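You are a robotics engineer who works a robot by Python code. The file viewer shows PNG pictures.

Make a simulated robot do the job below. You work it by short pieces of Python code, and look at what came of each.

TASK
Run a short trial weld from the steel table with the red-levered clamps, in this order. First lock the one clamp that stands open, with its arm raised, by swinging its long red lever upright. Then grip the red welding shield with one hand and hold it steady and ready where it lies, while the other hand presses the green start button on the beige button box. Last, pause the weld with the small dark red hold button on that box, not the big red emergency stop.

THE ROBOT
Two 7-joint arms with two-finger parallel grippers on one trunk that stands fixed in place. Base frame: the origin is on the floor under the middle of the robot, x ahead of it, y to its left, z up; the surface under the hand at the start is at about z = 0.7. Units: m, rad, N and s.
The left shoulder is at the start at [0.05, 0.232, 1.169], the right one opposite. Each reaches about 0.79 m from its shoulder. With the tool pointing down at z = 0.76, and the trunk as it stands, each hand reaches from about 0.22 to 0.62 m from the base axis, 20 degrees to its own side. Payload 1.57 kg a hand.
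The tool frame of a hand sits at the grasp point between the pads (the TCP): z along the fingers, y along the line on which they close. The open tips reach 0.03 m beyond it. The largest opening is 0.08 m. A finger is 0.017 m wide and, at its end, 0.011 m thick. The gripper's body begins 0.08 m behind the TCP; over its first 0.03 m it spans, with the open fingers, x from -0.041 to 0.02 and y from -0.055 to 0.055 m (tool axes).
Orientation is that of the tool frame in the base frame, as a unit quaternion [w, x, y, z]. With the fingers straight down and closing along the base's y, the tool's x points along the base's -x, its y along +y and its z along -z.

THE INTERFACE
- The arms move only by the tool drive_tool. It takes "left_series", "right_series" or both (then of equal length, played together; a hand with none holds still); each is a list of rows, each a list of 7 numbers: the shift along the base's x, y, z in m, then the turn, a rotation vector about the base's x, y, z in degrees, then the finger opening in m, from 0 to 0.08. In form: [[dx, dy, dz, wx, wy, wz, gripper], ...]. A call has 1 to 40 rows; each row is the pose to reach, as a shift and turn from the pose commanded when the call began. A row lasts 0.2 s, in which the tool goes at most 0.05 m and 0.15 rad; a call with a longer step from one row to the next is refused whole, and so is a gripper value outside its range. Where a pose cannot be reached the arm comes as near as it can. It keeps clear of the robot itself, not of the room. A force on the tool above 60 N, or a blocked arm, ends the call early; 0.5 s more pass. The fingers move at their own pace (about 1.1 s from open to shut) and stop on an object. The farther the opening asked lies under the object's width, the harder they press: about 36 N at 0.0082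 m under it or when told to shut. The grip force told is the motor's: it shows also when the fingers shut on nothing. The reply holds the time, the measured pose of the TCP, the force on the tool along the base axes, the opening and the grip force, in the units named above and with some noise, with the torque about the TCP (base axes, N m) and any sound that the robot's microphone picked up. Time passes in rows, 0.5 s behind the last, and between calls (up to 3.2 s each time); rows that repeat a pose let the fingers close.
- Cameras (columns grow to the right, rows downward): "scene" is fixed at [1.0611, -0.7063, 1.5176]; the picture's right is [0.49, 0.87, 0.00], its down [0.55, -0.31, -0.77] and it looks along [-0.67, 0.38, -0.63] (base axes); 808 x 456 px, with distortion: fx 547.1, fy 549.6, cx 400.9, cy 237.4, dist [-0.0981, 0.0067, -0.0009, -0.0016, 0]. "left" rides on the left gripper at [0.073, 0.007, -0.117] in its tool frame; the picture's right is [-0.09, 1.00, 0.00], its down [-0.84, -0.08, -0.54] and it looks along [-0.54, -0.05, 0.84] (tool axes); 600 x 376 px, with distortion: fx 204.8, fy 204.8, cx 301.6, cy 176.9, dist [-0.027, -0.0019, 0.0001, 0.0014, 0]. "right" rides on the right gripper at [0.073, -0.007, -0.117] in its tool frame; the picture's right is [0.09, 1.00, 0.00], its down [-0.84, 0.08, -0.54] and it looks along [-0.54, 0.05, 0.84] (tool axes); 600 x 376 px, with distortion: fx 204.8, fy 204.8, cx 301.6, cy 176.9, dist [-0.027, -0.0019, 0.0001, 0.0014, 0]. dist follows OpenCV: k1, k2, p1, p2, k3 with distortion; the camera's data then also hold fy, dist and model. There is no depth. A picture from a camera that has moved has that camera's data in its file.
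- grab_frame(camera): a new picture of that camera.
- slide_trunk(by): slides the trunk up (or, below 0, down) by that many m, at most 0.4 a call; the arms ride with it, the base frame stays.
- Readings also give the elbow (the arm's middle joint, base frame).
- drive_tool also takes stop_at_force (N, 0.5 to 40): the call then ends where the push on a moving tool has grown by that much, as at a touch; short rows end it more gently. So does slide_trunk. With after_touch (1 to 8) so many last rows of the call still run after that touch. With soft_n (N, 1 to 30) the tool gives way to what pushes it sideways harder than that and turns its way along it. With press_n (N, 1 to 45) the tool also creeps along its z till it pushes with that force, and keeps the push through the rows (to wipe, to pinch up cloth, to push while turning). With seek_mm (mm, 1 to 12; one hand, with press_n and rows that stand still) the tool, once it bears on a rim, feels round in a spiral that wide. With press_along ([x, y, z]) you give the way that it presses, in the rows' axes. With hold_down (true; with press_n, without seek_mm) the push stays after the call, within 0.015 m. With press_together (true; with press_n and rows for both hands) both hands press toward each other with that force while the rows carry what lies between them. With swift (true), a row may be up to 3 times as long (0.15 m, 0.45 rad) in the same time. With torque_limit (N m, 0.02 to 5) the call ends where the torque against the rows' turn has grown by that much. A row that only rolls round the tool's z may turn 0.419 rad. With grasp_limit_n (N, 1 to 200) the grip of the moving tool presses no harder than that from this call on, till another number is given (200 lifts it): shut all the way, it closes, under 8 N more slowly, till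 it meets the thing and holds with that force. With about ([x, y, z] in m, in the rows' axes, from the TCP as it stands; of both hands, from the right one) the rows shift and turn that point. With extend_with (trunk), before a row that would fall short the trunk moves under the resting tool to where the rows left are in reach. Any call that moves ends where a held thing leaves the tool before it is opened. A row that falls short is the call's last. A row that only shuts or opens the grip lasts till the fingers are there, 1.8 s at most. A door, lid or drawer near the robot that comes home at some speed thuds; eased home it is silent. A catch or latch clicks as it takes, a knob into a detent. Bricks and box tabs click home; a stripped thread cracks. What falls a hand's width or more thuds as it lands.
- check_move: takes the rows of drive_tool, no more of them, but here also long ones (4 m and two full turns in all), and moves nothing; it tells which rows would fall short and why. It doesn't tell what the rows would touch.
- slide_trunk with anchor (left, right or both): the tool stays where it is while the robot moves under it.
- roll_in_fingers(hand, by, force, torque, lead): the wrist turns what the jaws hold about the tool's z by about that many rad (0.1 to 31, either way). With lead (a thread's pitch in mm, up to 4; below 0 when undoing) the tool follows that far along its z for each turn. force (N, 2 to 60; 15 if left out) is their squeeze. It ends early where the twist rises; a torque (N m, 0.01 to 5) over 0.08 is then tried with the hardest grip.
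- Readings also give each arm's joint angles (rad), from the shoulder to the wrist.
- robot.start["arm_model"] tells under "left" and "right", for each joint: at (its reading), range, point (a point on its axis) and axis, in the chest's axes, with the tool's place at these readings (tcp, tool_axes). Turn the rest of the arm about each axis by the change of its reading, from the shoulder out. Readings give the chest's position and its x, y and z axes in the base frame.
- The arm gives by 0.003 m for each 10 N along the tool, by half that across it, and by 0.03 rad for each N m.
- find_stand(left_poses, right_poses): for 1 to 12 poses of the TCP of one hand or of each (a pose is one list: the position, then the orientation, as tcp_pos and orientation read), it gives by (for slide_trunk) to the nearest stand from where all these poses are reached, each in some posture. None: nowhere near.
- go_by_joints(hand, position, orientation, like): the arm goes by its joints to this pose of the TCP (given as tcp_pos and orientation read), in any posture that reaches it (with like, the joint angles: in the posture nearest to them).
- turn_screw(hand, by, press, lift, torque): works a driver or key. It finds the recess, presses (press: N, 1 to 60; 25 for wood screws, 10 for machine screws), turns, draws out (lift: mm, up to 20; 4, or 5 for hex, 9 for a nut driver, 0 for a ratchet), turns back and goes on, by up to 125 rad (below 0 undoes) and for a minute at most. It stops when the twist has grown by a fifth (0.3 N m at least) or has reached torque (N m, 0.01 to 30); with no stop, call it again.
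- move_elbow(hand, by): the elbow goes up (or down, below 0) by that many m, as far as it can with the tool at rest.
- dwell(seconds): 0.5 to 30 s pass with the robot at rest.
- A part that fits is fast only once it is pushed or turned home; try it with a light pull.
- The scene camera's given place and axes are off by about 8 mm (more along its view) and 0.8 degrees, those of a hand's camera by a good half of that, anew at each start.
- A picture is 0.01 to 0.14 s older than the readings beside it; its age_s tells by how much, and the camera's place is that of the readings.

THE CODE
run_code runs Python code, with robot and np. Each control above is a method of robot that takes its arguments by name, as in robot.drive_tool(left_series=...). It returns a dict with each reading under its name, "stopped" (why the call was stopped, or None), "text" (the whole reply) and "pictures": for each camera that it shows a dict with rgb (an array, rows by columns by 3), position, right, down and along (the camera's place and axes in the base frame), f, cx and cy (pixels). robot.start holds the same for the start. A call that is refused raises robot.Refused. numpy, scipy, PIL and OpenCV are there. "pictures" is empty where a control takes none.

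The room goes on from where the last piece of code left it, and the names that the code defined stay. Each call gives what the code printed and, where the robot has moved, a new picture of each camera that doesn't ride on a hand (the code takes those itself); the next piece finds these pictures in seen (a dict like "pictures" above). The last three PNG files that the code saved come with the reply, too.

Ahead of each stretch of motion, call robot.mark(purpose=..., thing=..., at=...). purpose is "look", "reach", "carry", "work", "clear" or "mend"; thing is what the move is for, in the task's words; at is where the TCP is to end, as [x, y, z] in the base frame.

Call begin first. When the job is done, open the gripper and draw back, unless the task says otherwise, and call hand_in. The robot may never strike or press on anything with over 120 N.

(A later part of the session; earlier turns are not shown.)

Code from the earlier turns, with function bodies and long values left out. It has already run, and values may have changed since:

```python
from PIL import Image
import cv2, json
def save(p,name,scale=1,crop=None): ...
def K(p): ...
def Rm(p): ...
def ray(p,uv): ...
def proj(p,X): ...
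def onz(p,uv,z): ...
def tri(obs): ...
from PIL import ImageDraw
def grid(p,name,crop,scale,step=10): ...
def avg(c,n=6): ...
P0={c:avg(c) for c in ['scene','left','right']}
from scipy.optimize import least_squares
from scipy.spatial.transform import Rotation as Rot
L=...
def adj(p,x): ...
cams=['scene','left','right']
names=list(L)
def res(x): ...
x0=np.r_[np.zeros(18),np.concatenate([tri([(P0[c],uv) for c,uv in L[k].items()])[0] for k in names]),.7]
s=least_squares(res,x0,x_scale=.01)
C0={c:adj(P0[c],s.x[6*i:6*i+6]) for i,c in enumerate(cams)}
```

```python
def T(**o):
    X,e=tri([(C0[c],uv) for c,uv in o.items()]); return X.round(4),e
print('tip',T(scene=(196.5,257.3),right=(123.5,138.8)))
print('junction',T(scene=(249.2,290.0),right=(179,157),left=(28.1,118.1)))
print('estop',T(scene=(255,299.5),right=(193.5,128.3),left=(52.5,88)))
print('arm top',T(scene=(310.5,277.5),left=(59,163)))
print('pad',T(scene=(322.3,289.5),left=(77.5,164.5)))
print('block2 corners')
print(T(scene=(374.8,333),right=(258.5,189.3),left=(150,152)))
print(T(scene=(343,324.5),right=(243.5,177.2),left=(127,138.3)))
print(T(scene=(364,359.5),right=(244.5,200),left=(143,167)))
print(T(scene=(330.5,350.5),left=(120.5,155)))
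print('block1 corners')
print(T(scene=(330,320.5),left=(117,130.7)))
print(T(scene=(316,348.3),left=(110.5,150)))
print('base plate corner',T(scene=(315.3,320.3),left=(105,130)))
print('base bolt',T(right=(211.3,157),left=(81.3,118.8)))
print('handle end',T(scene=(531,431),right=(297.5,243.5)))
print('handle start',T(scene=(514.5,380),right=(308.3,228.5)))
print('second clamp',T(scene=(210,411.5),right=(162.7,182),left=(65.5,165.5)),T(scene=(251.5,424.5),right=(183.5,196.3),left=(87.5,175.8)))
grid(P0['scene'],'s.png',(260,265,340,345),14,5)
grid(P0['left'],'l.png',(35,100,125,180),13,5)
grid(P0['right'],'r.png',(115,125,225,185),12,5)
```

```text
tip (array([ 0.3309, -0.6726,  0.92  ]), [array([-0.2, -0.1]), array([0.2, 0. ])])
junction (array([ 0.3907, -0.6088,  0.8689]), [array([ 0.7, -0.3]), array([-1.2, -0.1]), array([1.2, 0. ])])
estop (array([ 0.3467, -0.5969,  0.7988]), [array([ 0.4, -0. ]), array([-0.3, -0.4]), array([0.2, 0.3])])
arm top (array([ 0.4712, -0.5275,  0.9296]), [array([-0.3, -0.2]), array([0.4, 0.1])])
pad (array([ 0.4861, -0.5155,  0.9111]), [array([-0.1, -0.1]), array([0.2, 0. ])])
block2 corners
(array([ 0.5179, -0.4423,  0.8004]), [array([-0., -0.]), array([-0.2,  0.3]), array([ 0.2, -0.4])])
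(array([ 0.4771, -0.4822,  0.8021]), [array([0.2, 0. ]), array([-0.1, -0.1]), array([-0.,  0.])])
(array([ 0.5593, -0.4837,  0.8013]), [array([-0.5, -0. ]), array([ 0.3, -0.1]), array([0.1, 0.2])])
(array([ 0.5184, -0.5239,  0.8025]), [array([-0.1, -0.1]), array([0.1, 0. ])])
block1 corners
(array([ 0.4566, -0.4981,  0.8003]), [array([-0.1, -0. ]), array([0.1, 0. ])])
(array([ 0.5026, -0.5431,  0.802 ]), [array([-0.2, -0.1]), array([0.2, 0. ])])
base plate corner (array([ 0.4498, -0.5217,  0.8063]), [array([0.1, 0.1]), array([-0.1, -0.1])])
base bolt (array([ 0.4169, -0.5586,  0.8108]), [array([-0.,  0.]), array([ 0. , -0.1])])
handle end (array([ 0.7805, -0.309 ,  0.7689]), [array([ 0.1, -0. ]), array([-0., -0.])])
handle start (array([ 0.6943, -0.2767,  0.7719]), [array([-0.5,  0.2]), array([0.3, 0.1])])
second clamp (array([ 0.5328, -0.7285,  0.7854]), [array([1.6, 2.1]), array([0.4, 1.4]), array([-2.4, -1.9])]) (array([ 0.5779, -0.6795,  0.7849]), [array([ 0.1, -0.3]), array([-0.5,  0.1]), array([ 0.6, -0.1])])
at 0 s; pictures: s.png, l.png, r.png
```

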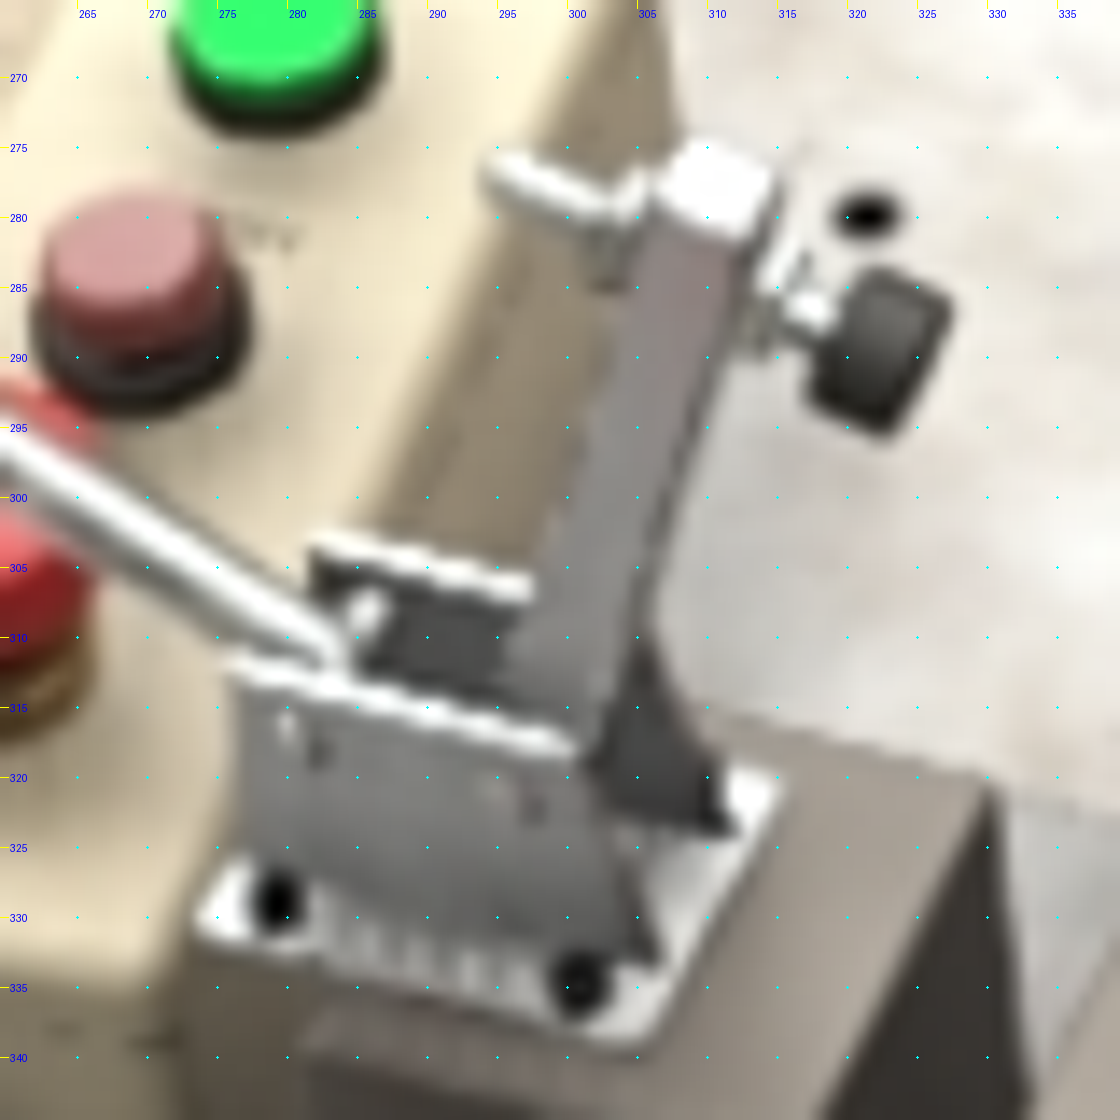

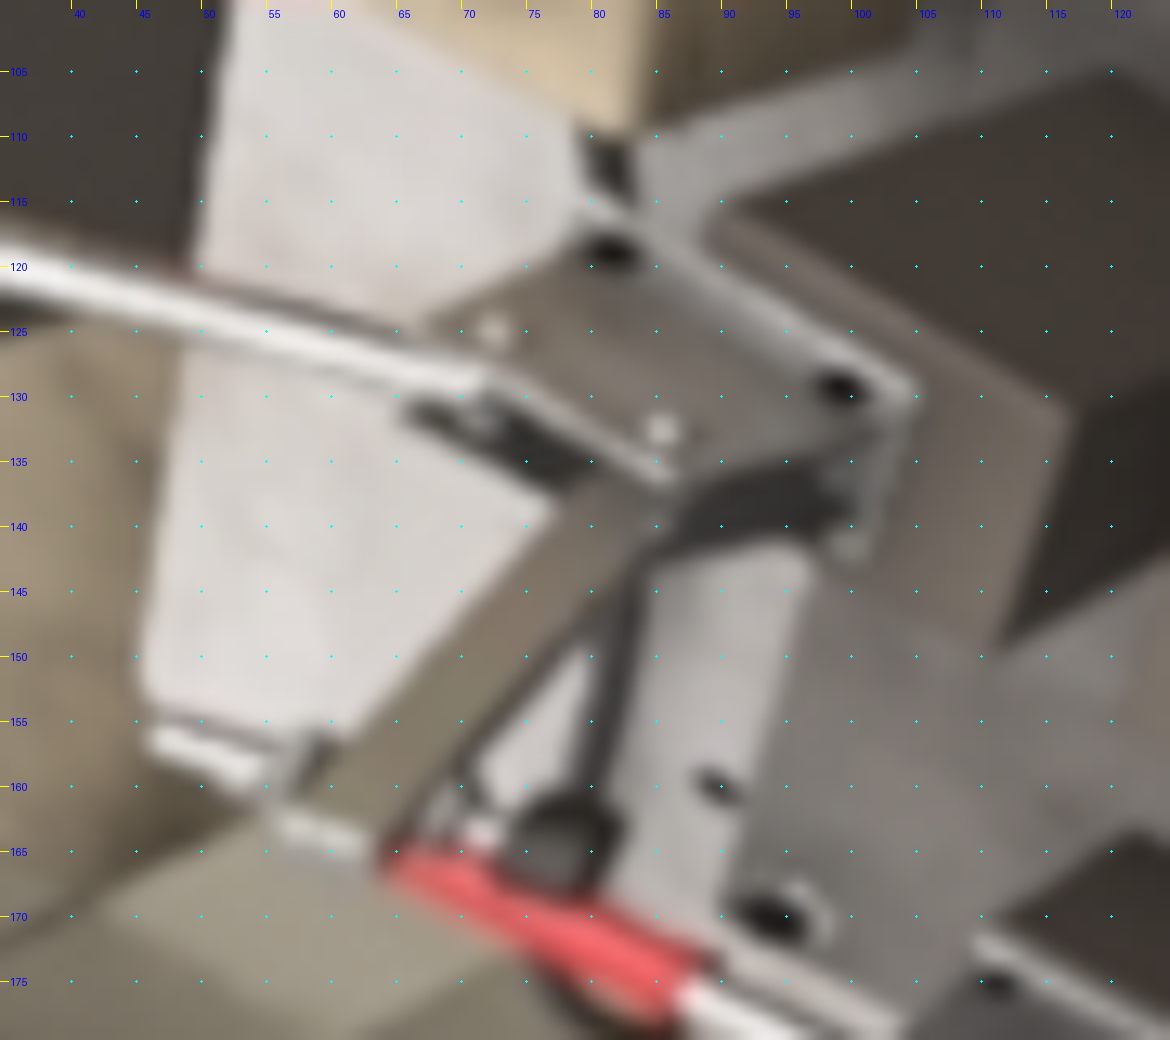

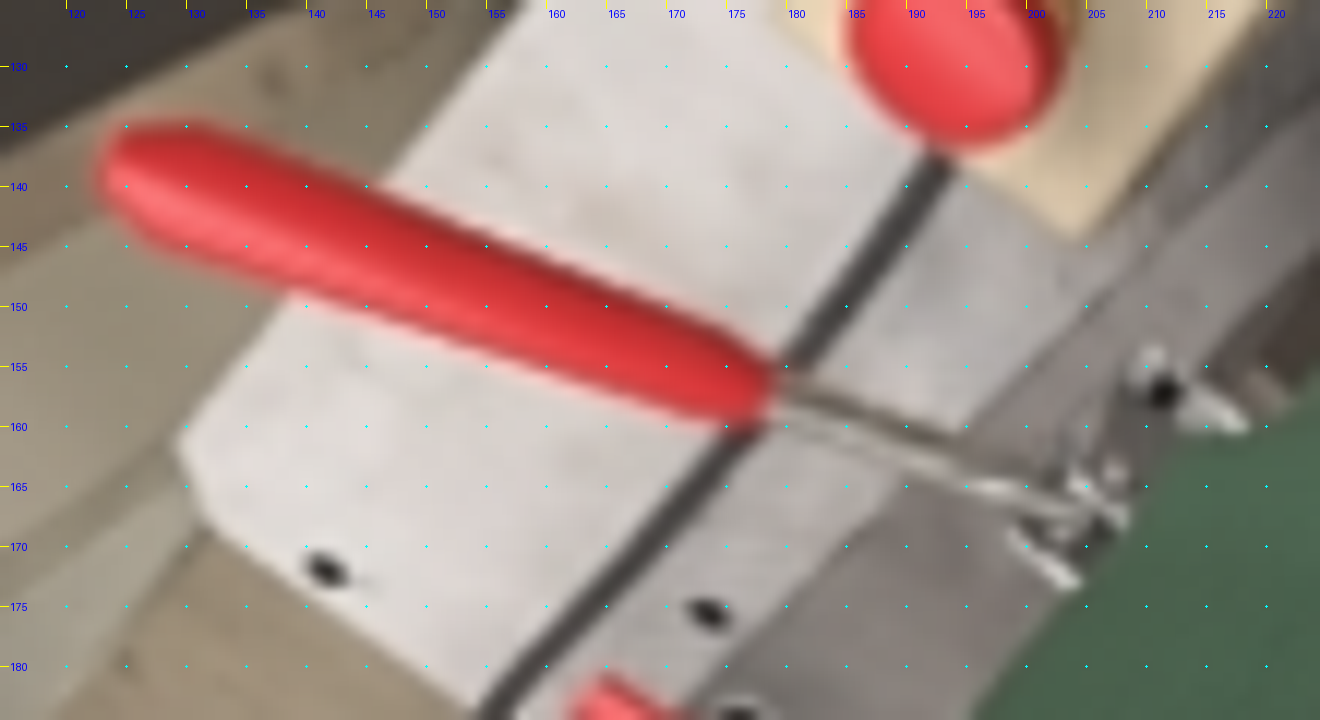

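```python
u=np.array([1,1,0])/2**.5; n=np.array([1,-1,0])/2**.5; ez=np.array([0,0,1.])
def onplane(p,uv,nn,dd):
    o,d=ray(p,uv); return o+d*(dd-o@nn)/(d@nn)
def cf(X): return np.array([X@u,X@n,X[2]]).round(4)
X,e=T(left=(72.5,125),right=(207.3,163.7));print('near pin',X,cf(X),e)
for dd in [.692,.695]:
    print(dd,cf(onplane(C0['left'],(72.5,125),n,dd)),cf(onplane(C0['left'],(85.5,132.6),n,dd)))
for dd in [.721,.724]:
    print(dd,cf(onplane(C0['scene'],(281,317),n,dd)),cf(onplane(C0['scene'],(296.3,321.3),n,dd)))
for uv in [(196.5,257.3),(249.2,290),(283,311)]: print('scene',cf(onplane(C0['scene'],uv,n,.708)))
for uv in [(123,139),(179,157),(203,167)]: print('right',cf(onplane(C0['right'],uv,n,.708)))
for uv in [(0,111),(28.1,118.1),(70,128.7)]: print('left',cf(onplane(C0['left'],uv,n,.708)))
print('third clamp', onz(C0['scene'],(573,449),0.9),onz(C0['scene'],(573,449),1.0),onz(C0['scene'],(573,449),1.1))
print(T(right=(278,257),left=(231,240.5)),T(right=(293,263),left=(251.5,246)))
grid(P0['left'],'l.png',(0,140,280,376),4,20)
grid(P0['right'],'r.png',(0,150,350,300),4,20)
save(P0['scene'],'s.png',2)
```

```text
near pin [ 0.4227 -0.5601  0.8359] [-0.0972  0.6949  0.8359] [array([ 0.1, -0.1]), array([-0. ,  0.1])]
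0.692 [-0.0948  0.692   0.8392] [-0.0667  0.692   0.8395]
0.695 [-0.097   0.695   0.8362] [-0.0687  0.695   0.8365]
0.721 [-0.0952  0.721   0.8365] [-0.0678  0.721   0.8351]
0.724 [-0.0932  0.724   0.8404] [-0.066  0.724  0.839]
scene [-0.2428  0.708   0.9182]
scene [-0.1547  0.708   0.8691]
scene [-0.0977  0.708   0.8367]
right [-0.2415  0.708   0.923 ]
right [-0.1525  0.708   0.8651]
right [-0.0988  0.708   0.8396]
left [-0.1908  0.708   0.8894]
left [-0.1562  0.708   0.8692]
left [-0.0999  0.708   0.8368]
third clamp [ 0.87570758 -0.34869945  0.9       ] [ 0.9059769  -0.40648611  1.        ] [ 0.93624623 -0.46427277  1.1       ]
(array([ 0.962 , -0.3848,  0.7069]), [array([-0.2,  0.7]), array([ 0.3, -0.8])]) (array([ 1.0143, -0.3144,  0.697 ]), [array([-0.2,  0.7]), array([ 0.2, -0.8])])
at 0 s; pictures: l.png, r.png, s.png
```

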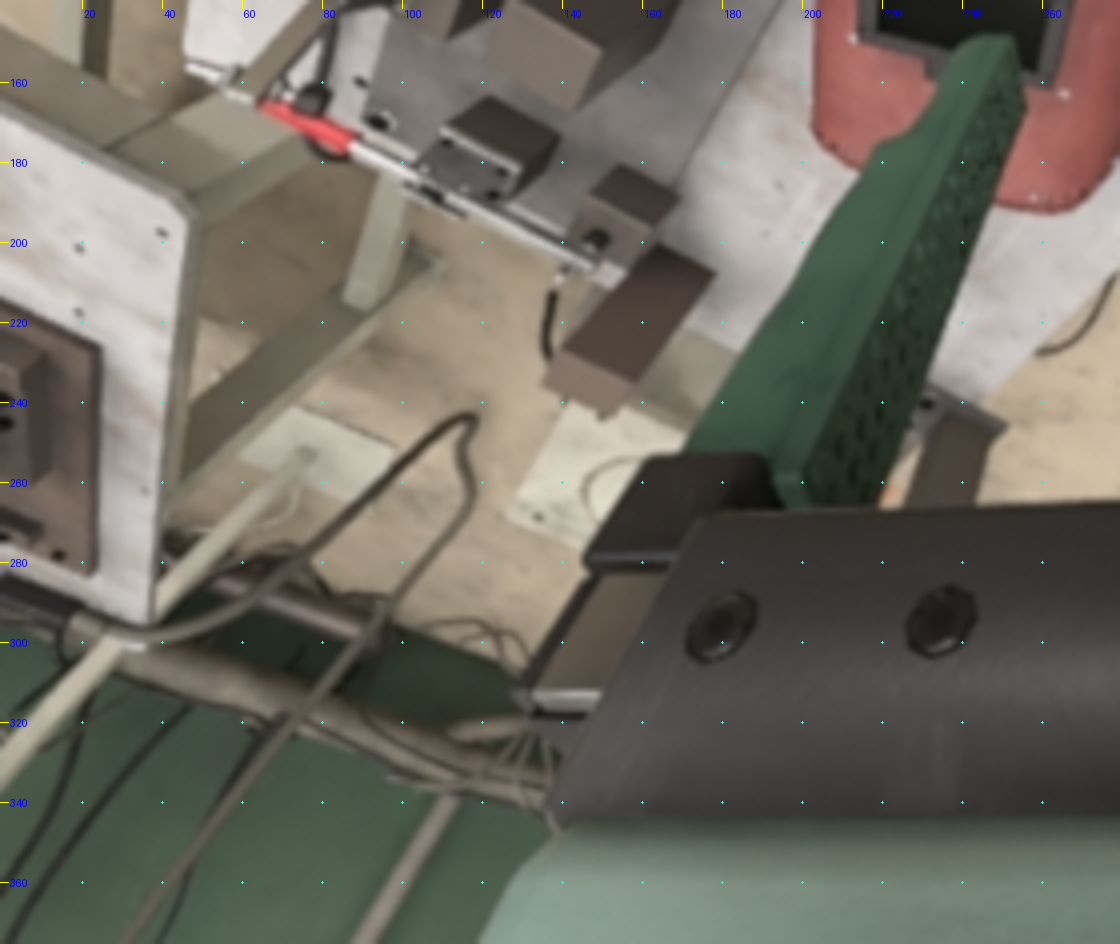

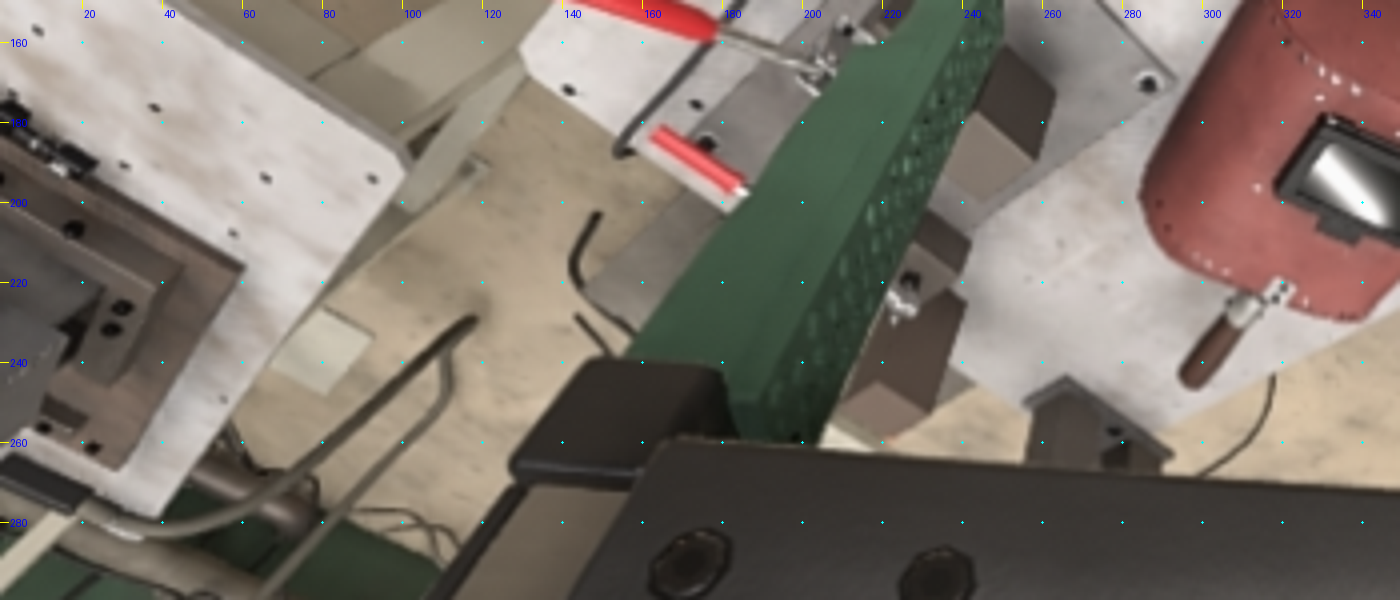

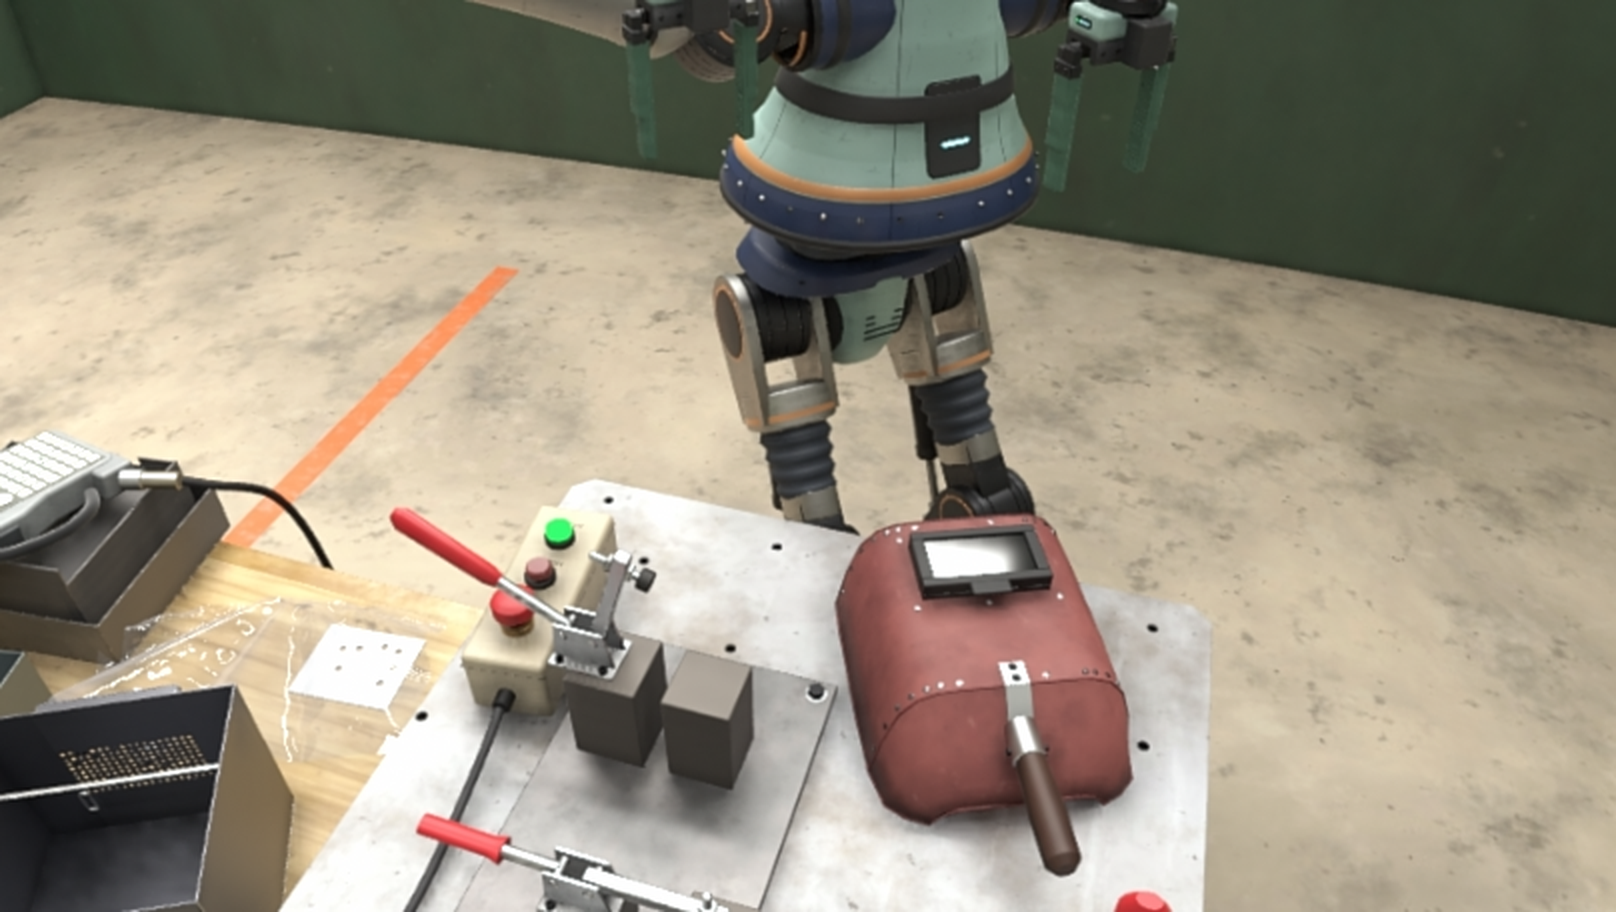

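```python
grid(P0['scene'],'s.png',(440,250,540,310),13,5)
grid(P0['left'],'l.png',(195,60,310,175),10,5)
grid(P0['right'],'r.png',(300,125,395,220),12,5)
print(T(left=(219.5,72.8),right=(329,133)),T(left=(295.5,96),right=(382,159)))
print(T(left=(206,95),right=(314.5,143.5)))
```

```text
(array([ 0.3678, -0.2494,  0.6979]), [array([ 0. , -0.1]), array([-0.,  0.])]) (array([ 0.4413, -0.0658,  0.6937]), [array([ 0.2, -0.6]), array([-0.3,  0.4])])
(array([ 0.4077, -0.2919,  0.7083]), [array([ 0.8, -2.9]), array([-1.3,  2.2])])
at 0 s; pictures: s.png, l.png, r.png
```

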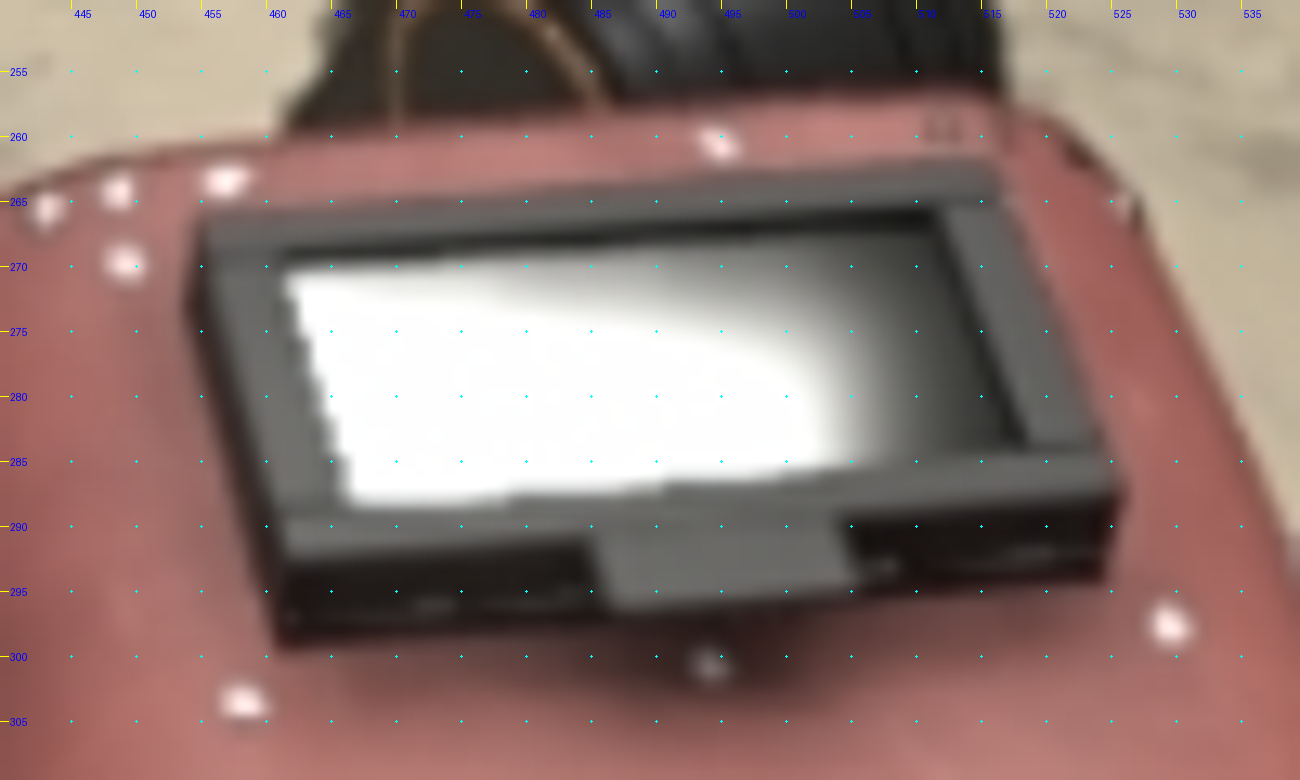

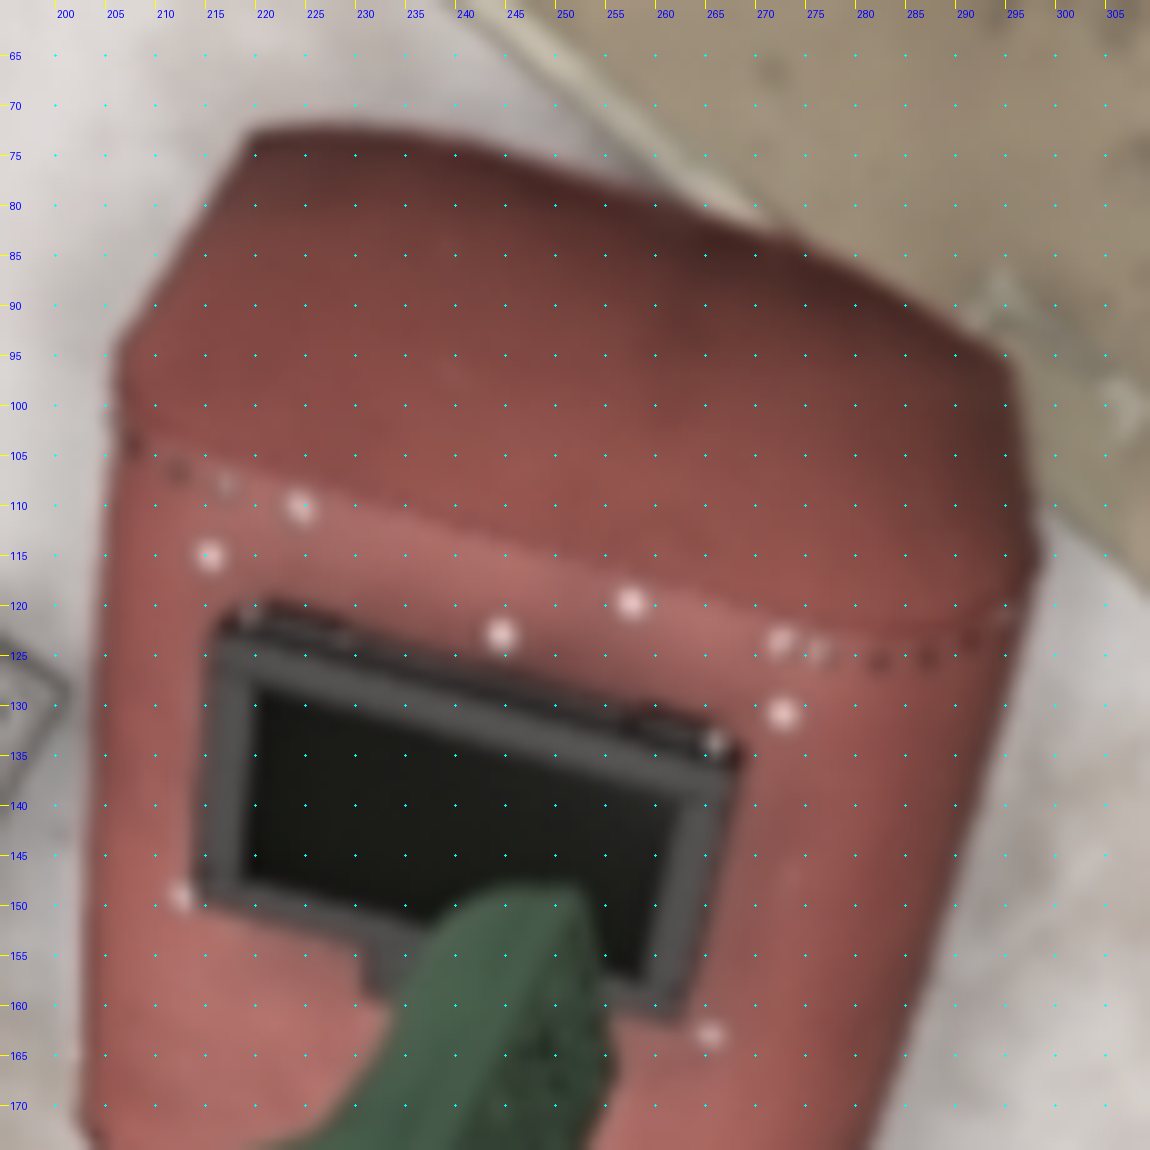

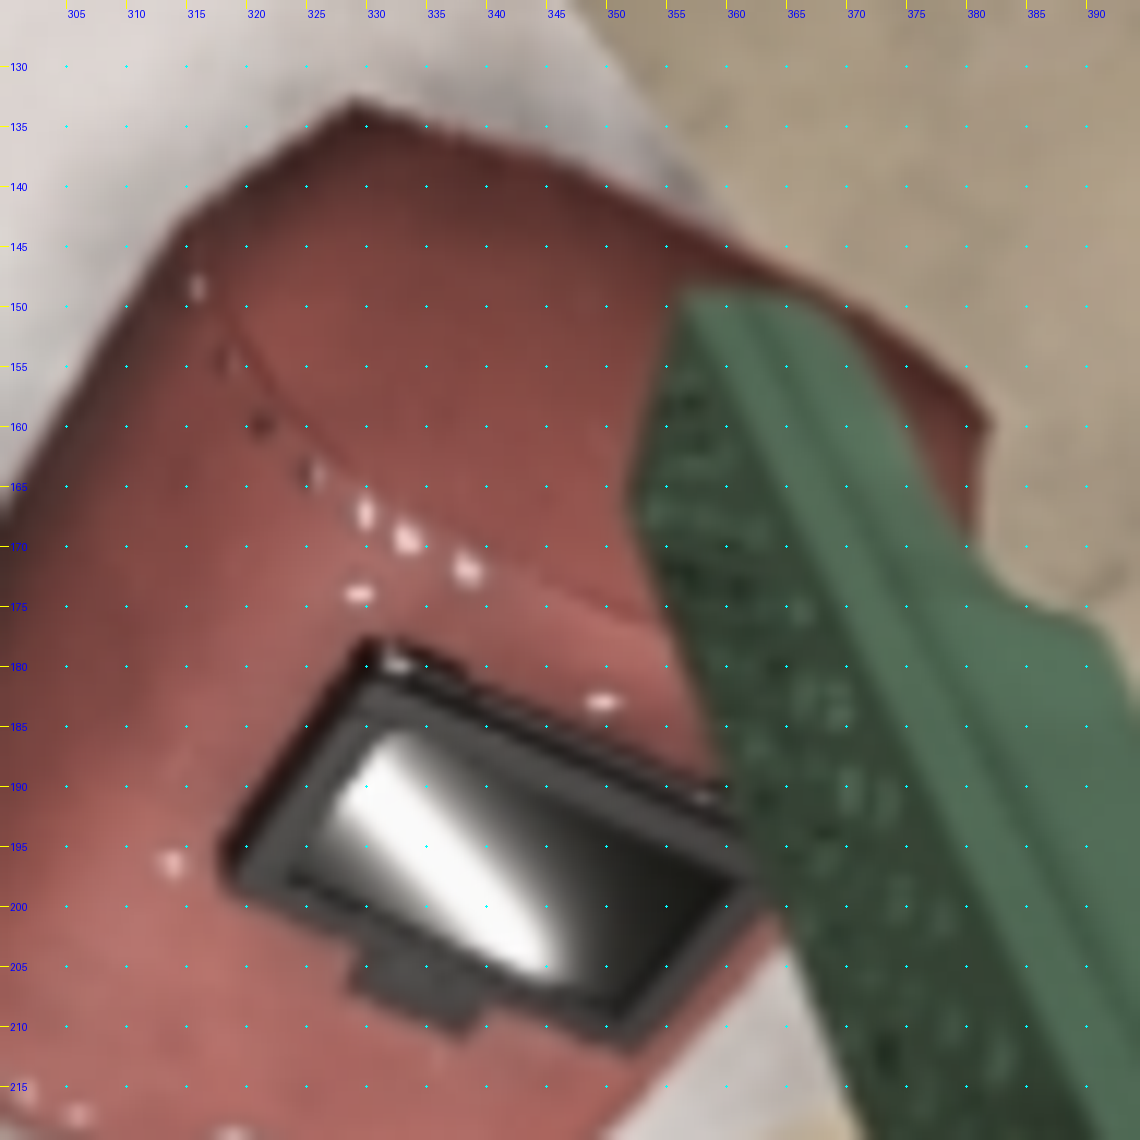

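```python
fr={'TL':T(scene=(455,266),left=(216.3,123),right=(329.7,181)),
'BL':T(scene=(461.3,292.5),left=(214.6,150),right=(319,199)),
'BR':T(scene=(526,287.3),left=(262.7,162.5),right=(352,212.5)),
'TR':T(scene=(515.8,261.5),left=(268,136.3)),
'tab1':T(scene=(486.5,296.5),left=(230.5,159),right=(328.3,207)),
'tab2':T(scene=(505.7,294.6),right=(338,211.5)),
'BLbase':T(scene=(460.7,299.5),right=(317.3,195.3)),
'hinge1':T(left=(219.5,121),right=(332.5,179.8)),
'rm':T(left=(244.6,122.9),right=(349.7,183))}
a=np.array([np.cos(np.radians(-22.2)),np.sin(np.radians(-22.2)),0]); b=np.cross(ez,a)
def sf(X): return np.array([X@a,X@b,X[2]]).round(4)
for k,(X,e) in fr.items(): print(k,X,sf(X),e)
print('hinge2',sf(onz(C0['left'],(258,129.5),.808)),sf(onz(C0['left'],(267,132),.808)))
print('rivets',sf(onz(C0['left'],(272.8,130.8),.80)),sf(np.array([0.5779,-0.1563,0.8001])))
print('cap corners',sf(np.array([0.3678,-0.2494,0.6979])),sf(np.array([0.4413,-0.0658,0.6937])))
# cap edge: left ray through the mid edge vs right outline
for z in [.69,.70,.71,.72,.73,.74]:
    X=onz(C0['left'],(257,78.2),z); print(z,sf(X),proj(C0['right'],X))
print('table edge',onz(C0['left'],(300,112),.694),onz(C0['right'],(347,125),.694),onz(C0['left'],(336,142),.694))
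AM=robot.start['arm_model']
def fk(h,q,chest=np.array([0,0,1.169]),pts=False):
    m=AM[h];R=np.eye(3);t=np.zeros(3);ps=[]
    for i in range(7):
        p=np.array(m['point'][i]);ax=np.array(m['axis'][i]);ax/=np.linalg.norm(ax)
        ps.append(R@p+t+chest)
        Ri=Rot.from_rotvec(ax*(q[i]-m['at'][i])).as_matrix()
        t=t+R@(p-Ri@p);R=R@Ri
    out=(R@np.array(m['tcp'])+t+chest,R@np.array(m['tool_axes']).T)
    return out+(np.array(ps),) if pts else out
print(fk('left',np.zeros(7),pts=True))
```

```text
TL [ 0.4585 -0.2437  0.8173] [ 0.5166 -0.0524  0.8173] [array([-0.3,  0.6]), array([-0.6, -0.1]), array([0.8, 0.2])]
BL [ 0.5217 -0.2678  0.8175] [ 0.5842 -0.0508  0.8175] [array([ 1.5, -0.2]), array([-0.4, -0.3]), array([-0.5, -0.2])]
BR [ 0.5665 -0.1591  0.8168] [0.5846 0.0667 0.8168] [array([0. , 0.3]), array([-0.3, -0.3]), array([0.3, 0.3])]
TR [ 0.5014 -0.1327  0.817 ] [0.5144 0.0666 0.817 ] [array([-0.3, -0. ]), array([0.2, 0.2])]
tab1 [ 0.5501 -0.2354  0.8171] [ 0.5983 -0.0101  0.8171] [array([ 0.2, -0.2]), array([ 0.1, -0.1]), array([-0.2, -0. ])]
tab2 [ 0.5638 -0.2035  0.8183] [0.5989 0.0246 0.8183] [array([ 0.1, -0. ]), array([-0., -0.])]
BLbase [ 0.5222 -0.2704  0.8008] [ 0.5857 -0.053   0.8008] [array([ 0.2, -0.1]), array([-0.1, -0.1])]
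hinge1 [ 0.4573 -0.2372  0.8107] [ 0.513  -0.0468  0.8107] [array([-0.1,  0.2]), array([ 0.1, -0.2])]
rm [ 0.4701 -0.1848  0.8008] [0.5051 0.0065 0.8008] [array([-0.1,  0.2]), array([ 0.1, -0.1])]
hinge2 [0.5084 0.04   0.808 ] [0.5083 0.0611 0.808 ]
rivets [0.5047 0.0731 0.8   ] [0.5941 0.0736 0.8001]
cap corners [ 0.4348 -0.0919  0.6979] [0.4334 0.1058 0.6937]
0.69 [ 4.221e-01 -6.000e-04  6.900e-01] [[356.33476519 141.72479568]]
0.7 [0.4204 0.001  0.7   ] [[357.823303   142.80398176]]
0.71 [0.4187 0.0026 0.71  ] [[359.3546295  143.91450682]]
0.72 [0.417  0.0041 0.72  ] [[360.93059344 145.05773978]]
0.73 [0.4153 0.0057 0.73  ] [[362.5531501  146.23512946]]
0.74 [0.4137 0.0073 0.74  ] [[364.22436896 147.44821039]]
table edge [ 0.48551092 -0.05878518  0.694     ] [ 0.34008652 -0.20039682  0.694     ] [0.58340328 0.03926547 0.694     ]
(array([0.04996404, 0.23185143, 0.37957559]), array([[-1.00000098e+00, -5.32666104e-05, -4.36948328e-05],
       [-5.33001401e-05,  1.00000105e+00, -1.49754832e-04],
       [ 4.31428545e-05, -1.49892650e-04, -1.00000007e+00]]), array([[0.05      , 0.1677    , 1.169     ],
       [0.05      , 0.2321    , 1.169     ],
       [0.0500179 , 0.23207479, 1.08067645],
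       [0.07003592, 0.23206068, 0.87453058],
       [0.04998303, 0.2320056 , 0.78337106],
       [0.04997775, 0.23191019, 0.5895756 ],
       [0.04995536, 0.23191266, 0.53457561]]))
at 0 s; pictures: none, as the robot has not moved
```

```python
def quat(R):
    q=Rot.from_matrix(R).as_quat(); return [float(q[3]),float(q[0]),float(q[1]),float(q[2])]
def Rq(q): return Rot.from_quat([q[1],q[2],q[3],q[0]]).as_matrix()
def pose(p,R): return [float(v) for v in p]+quat(R)
def Ryz(y,z):
    z=z/np.linalg.norm(z); y=y-z*(y@z); y=y/np.linalg.norm(y); return np.array([np.cross(y,z),y,z]).T
def rot(ax,deg): return Rot.from_rotvec(np.array(ax,float)/np.linalg.norm(ax)*np.radians(deg)).as_matrix()
piv=-0.096*u+0.708*n+0.837*ez
def lever(th,r=.125,phi=35,back=0):
    t=np.radians(th);d=-np.cos(t)*u+np.sin(t)*ez;f=np.radians(phi)
    z=n*np.cos(f)-d*np.sin(f); x=d*np.cos(f)+n*np.sin(f)
    R=np.array([x,np.cross(z,x),z]).T
    return piv+r*d-back*z,R
def shield(t,g,bb=.045,sgn=1,aa=.549,zz=.806):
    z=-ez*np.cos(np.radians(t))-b*np.sin(np.radians(t))
    y=a*np.cos(np.radians(g))-z*np.sin(np.radians(g)); z=z*np.cos(np.radians(g))+a*np.sin(np.radians(g))
    return aa*a+bb*b+zz*ez-.03*z,Ryz(sgn*y,z)
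def fs(**k):
    try:
        r=robot.find_stand(**k); return r['text'] if isinstance(r,dict) else r
    except robot.Refused as e: return 'REF '+str(e)
print(fs(right_poses=[pose(*lever(t)) for t in (30,60,92)]))
for t in (20,35,50):
    for g in (0,3,4,5,6,8,12):
        print(t,g,fs(left_poses=[pose(*shield(t,g))]))
# handle with left hand / green with left hand
for pit in (15,30,50):
    d=np.array([.63,-.5,0]);d/=np.linalg.norm(d);z=d*np.cos(np.radians(pit))-ez*np.sin(np.radians(pit))
    print('handle',pit,fs(left_poses=[pose(np.array([.68,-.27,.775])-.015*z,Ryz(b,z))]))
    d=np.array([0,-1,0]);z=d*np.cos(np.radians(pit))-ez*np.sin(np.radians(pit))
    print('green',pit,fs(left_poses=[pose(np.array([.2585,-.524,.785])-.03*z,Ryz(np.array([1.,0,0]),z))]))
```

```text
by: 0.0
20 0 by: None
20 3 by: None
20 4 by: None
20 5 by: None
20 6 by: None
20 8 by: None
20 12 by: None
35 0 by: None
35 3 by: None
35 4 by: None
35 5 by: None
35 6 by: None
35 8 by: None
35 12 by: -0.1
50 0 by: None
50 3 by: None
50 4 by: None
50 5 by: None
50 6 by: None
50 8 by: None
50 12 by: -0.2
handle 15 by: None
green 15 by: None
handle 30 by: None
green 30 by: None
handle 50 by: None
green 50 by: None
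at 0 s; pictures: scene
```

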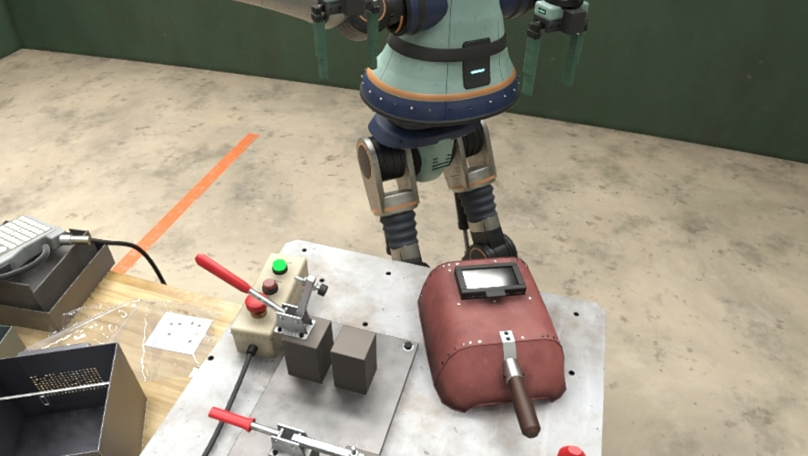

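```python
cmd={h:(np.array(robot.start[h+'_tcp_pos'],float),Rq([0,0,1,0])) for h in ['left','right']}
def row(h,p,R,g,base=None):
    p0,R0=base or cmd[h]
    return [float(v) for v in np.r_[p-p0,np.degrees(Rot.from_matrix(R@R0.T).as_rotvec()),g]]
def ik(h,p,R,q0,chest=np.array([0,0,1.169]),w=1e-3):
    rg=np.array(AM[h]['range'])
    def f(q):
        P_,R_=fk(h,q,chest); return np.r_[P_-p,.3*Rot.from_matrix(R_@R.T).as_rotvec(),w*(q-q0)]
    s=least_squares(f,np.clip(q0,rg[:,0]+1e-3,rg[:,1]-1e-3),bounds=(rg[:,0],rg[:,1]))
    return s.x,np.linalg.norm(s.fun[:6])
qL=np.array(robot.start['left_joint angles']);qR=np.array(robot.start['right_joint angles'])
for t in (35,50):
    for g in (2,4,6,8,10,12):
        p,R=shield(t,g); w=p-.21*R[:,2]; dz=1.169-w[2]; p2=p+dz*ez
        q,e=ik('left',p2,R,qL)
        r=robot.check_move(left_series=[row('left',p2,R,.08)])
        print(t,g,'dz',round(dz,3),'dist',np.linalg.norm(w[:2]-[.05,.2321]).round(4),q.round(2),round(e,4),r['text'])
print(r.keys())
```

```text
35 2 dz 0.167 dist 0.5843 [ 1.55 -0.4  -1.37  0.15  1.97 -1.45 -1.43] 0.0029 every row is in reach
35 4 dz 0.167 dist 0.576 [ 1.52 -0.29 -1.32  0.4   1.87 -1.39 -1.3 ] 0.0001 every row is in reach
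35 6 dz 0.167 dist 0.5677 [ 1.49 -0.21 -1.31  0.56  1.83 -1.33 -1.21] 0.0 every row is in reach
35 8 dz 0.168 dist 0.5595 [ 1.48 -0.16 -1.31  0.68  1.8  -1.28 -1.15] 0.0 every row is in reach
35 10 dz 0.169 dist 0.5513 [ 1.47 -0.11 -1.32  0.78  1.77 -1.24 -1.09] 0.0 every row is in reach
35 12 dz 0.171 dist 0.5432 [ 1.46 -0.08 -1.33  0.86  1.74 -1.2  -1.04] 0.0 every row is in reach
50 2 dz 0.209 dist 0.582 [ 1.54 -0.32 -1.19  0.16  2.05 -1.49 -1.49] 0.0011 every row is in reach
50 4 dz 0.209 dist 0.5737 [ 1.47 -0.2  -1.15  0.45  1.96 -1.4  -1.35] 0.0001 every row is in reach
50 6 dz 0.21 dist 0.5653 [ 1.44 -0.13 -1.13  0.6   1.92 -1.35 -1.28] 0.0 every row is in reach
50 8 dz 0.21 dist 0.557 [ 1.41 -0.08 -1.13  0.71  1.89 -1.29 -1.22] 0.0 every row is in reach
50 10 dz 0.211 dist 0.5488 [ 1.39 -0.05 -1.13  0.81  1.86 -1.25 -1.16] 0.0 every row is in reach
50 12 dz 0.212 dist 0.5406 [ 1.38 -0.01 -1.14  0.89  1.83 -1.2  -1.11] 0.0 every row is in reach
dict_keys(['stopped', 'text', 'every row is in reach', 'pictures'])
at 0 s; pictures: scene
```

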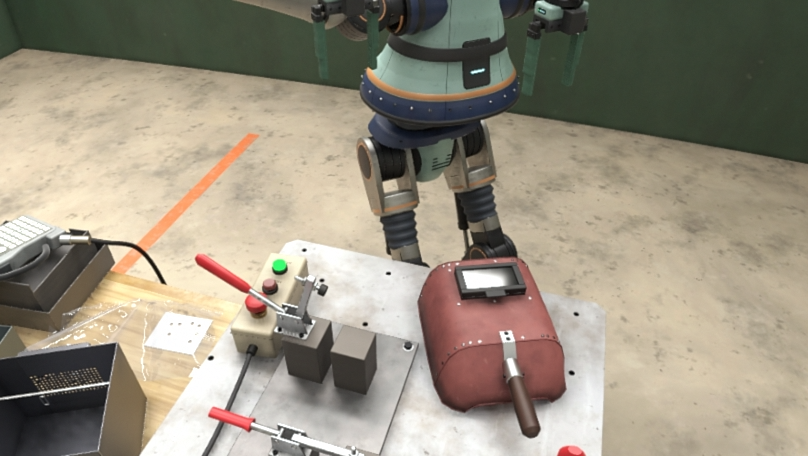

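```python
from scipy.spatial.transform import Slerp
from scipy.interpolate import CubicSpline
def seg(p0,R0,p1,R1,g0,g1,vmax=.035,wmax=.12,nmin=3,ctrl=None,N=None):
    ang=np.linalg.norm(Rot.from_matrix(R1@R0.T).as_rotvec())
    Ln=np.linalg.norm(p1-p0) if ctrl is None else np.linalg.norm(p1-ctrl)+np.linalg.norm(ctrl-p0)
    if N is None: N=int(max(nmin,np.ceil(1.35*max(Ln/vmax,ang/wmax))))
    out=[];rv=Rot.from_matrix(R1@R0.T).as_rotvec()
    for i in range(1,N+1):
        t=i/N; s=.3*t+.7*(3*t*t-2*t**3)
        p=p0+(p1-p0)*s if ctrl is None else (1-s)**2*p0+2*s*(1-s)*ctrl+s*s*p1
        out.append((p,Rot.from_rotvec(rv*s).as_matrix()@R0,g0+(g1-g0)*s))
    return out
def rows(h,path): return [row(h,*w) for w in path]
def show(r,h):
    print('stopped:',r['stopped'],'t',r['time'])
    for k in ['tcp_pos','orientation','contact_force','moment','finger_gap','grasp_force','joint angles','elbow']: print(' ',h,k,r[h+'_'+k])
    print('  chest',r['chest position'],[ (k,r[k]) for k in r if k not in robot.start])
for phi in (20,35,45):
    p,R=lever(30,phi=phi,back=.08)
    print(phi,np.degrees(np.linalg.norm(Rot.from_matrix(R@cmd['right'][1].T).as_rotvec())))
    path=seg(*cmd['right'],p,R,.08,.05)
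    q=qR
    for w in path: q,e=ik('right',w[0],w[1],q)
    print(' pre',p.round(3),q.round(2),fk('right',q,pts=True)[2][3].round(2))
    for th in (30,50,70,92):
        q,e=ik('right',*lever(th,phi=phi),q); print(' ',th,q.round(2),round(e,4),fk('right',q,pts=True)[2][3].round(2))
    full=path+[(*lever(th,phi=phi),.05) for th in range(30,96,8)]
    print(len(full),robot.check_move(right_series=rows('right',full))['text'])
```

```text
20 115.11731763397145
 pre [ 0.286 -0.609  0.913] [ 0.32  1.84 -1.64  1.94 -1.04 -1.22  0.85] [ 0.03 -0.52  1.23]
  30 [ 0.41  1.71 -1.5   1.7  -0.99 -0.98  0.83] 0.0 [ 0.04 -0.53  1.19]
  50 [ 0.38  1.81 -1.32  1.89 -0.67 -0.87  0.21] 0.0 [ 0.04 -0.52  1.22]
  70 [ 0.34  1.8  -1.08  2.   -0.27 -0.92 -0.5 ] 0.0 [ 0.04 -0.52  1.22]
  92 [ 0.45  1.59 -0.95  2.02 -0.01 -1.18 -1.24] 0.0 [ 0.07 -0.53  1.16]
32 right hand would fall short: row 9, 10, 11, 12, 13, 14, 15, 16, 17, 18, 19, 20, 21, 22, 23, 24, 25 (row 9: joint 4 at its end (1 is at the shoulder); short by 0.02 m and 0.122 rad; another posture of the arm reaches the last pose; with extend_with the robot looks for a place from which the rows are in reach)
35 119.03602290219881
 pre [ 0.282 -0.627  0.922] [ 1.93  2.41 -2.24  1.78 -0.2   0.23 -0.68] [-0.14 -0.44  1.08]
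  30 [ 2.19  2.22 -2.45  1.59 -0.19  0.16 -0.69] 0.0 [-0.08 -0.47  1.06]
  50 [ 1.68  2.   -2.13  1.82  0.   -0.22 -0.84] 0.0 [-0.05 -0.51  1.15]
  70 [ 1.52  1.86 -1.89  1.96  0.37 -0.64 -1.34] 0.0 [-0.02 -0.52  1.17]
  92 [ 1.54  1.61 -1.85  1.99  0.43 -1.11 -1.58] 0.0 [ 0.06 -0.53  1.16]
33 right hand would fall short: row 9, 10, 11, 12, 13, 14, 15, 16, 17, 18, 19, 20, 21, 22, 23, 24 (row 9: joint 4 at its end (1 is at the shoulder); short by 0.007 m and 0.035 rad; another posture of the arm reaches the last pose; with extend_with the robot looks for a place from which the rows are in reach)
45 122.2418119651448
 pre [ 0.282 -0.64   0.928] [ 1.41  2.13 -2.12  1.62  0.59  0.53 -1.16] [-0.09 -0.49  1.18]
  30 [ 1.61  1.9  -2.29  1.47  0.73  0.46 -1.25] 0.0 [-0.03 -0.52  1.15]
  50 [ 1.14  1.92 -1.72  1.73  0.66  0.01 -1.3 ] 0.0 [-0.03 -0.52  1.2 ]
  70 [ 1.08  1.85 -1.46  1.89  0.82 -0.54 -1.63] 0.0 [-0.   -0.52  1.2 ]
  92 [ 1.15  1.59 -1.36  1.91  0.72 -1.13 -1.78] 0.0 [ 0.06 -0.53  1.17]
34 right hand would fall short: row 11, 12, 13 (row 11: joint 4 at its end (1 is at the shoulder); short by 0.02 m and 0.122 rad; another posture of the arm reaches the last pose; with extend_with the robot looks for a place from which the rows are in reach)
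at 0 s; pictures: scene
```

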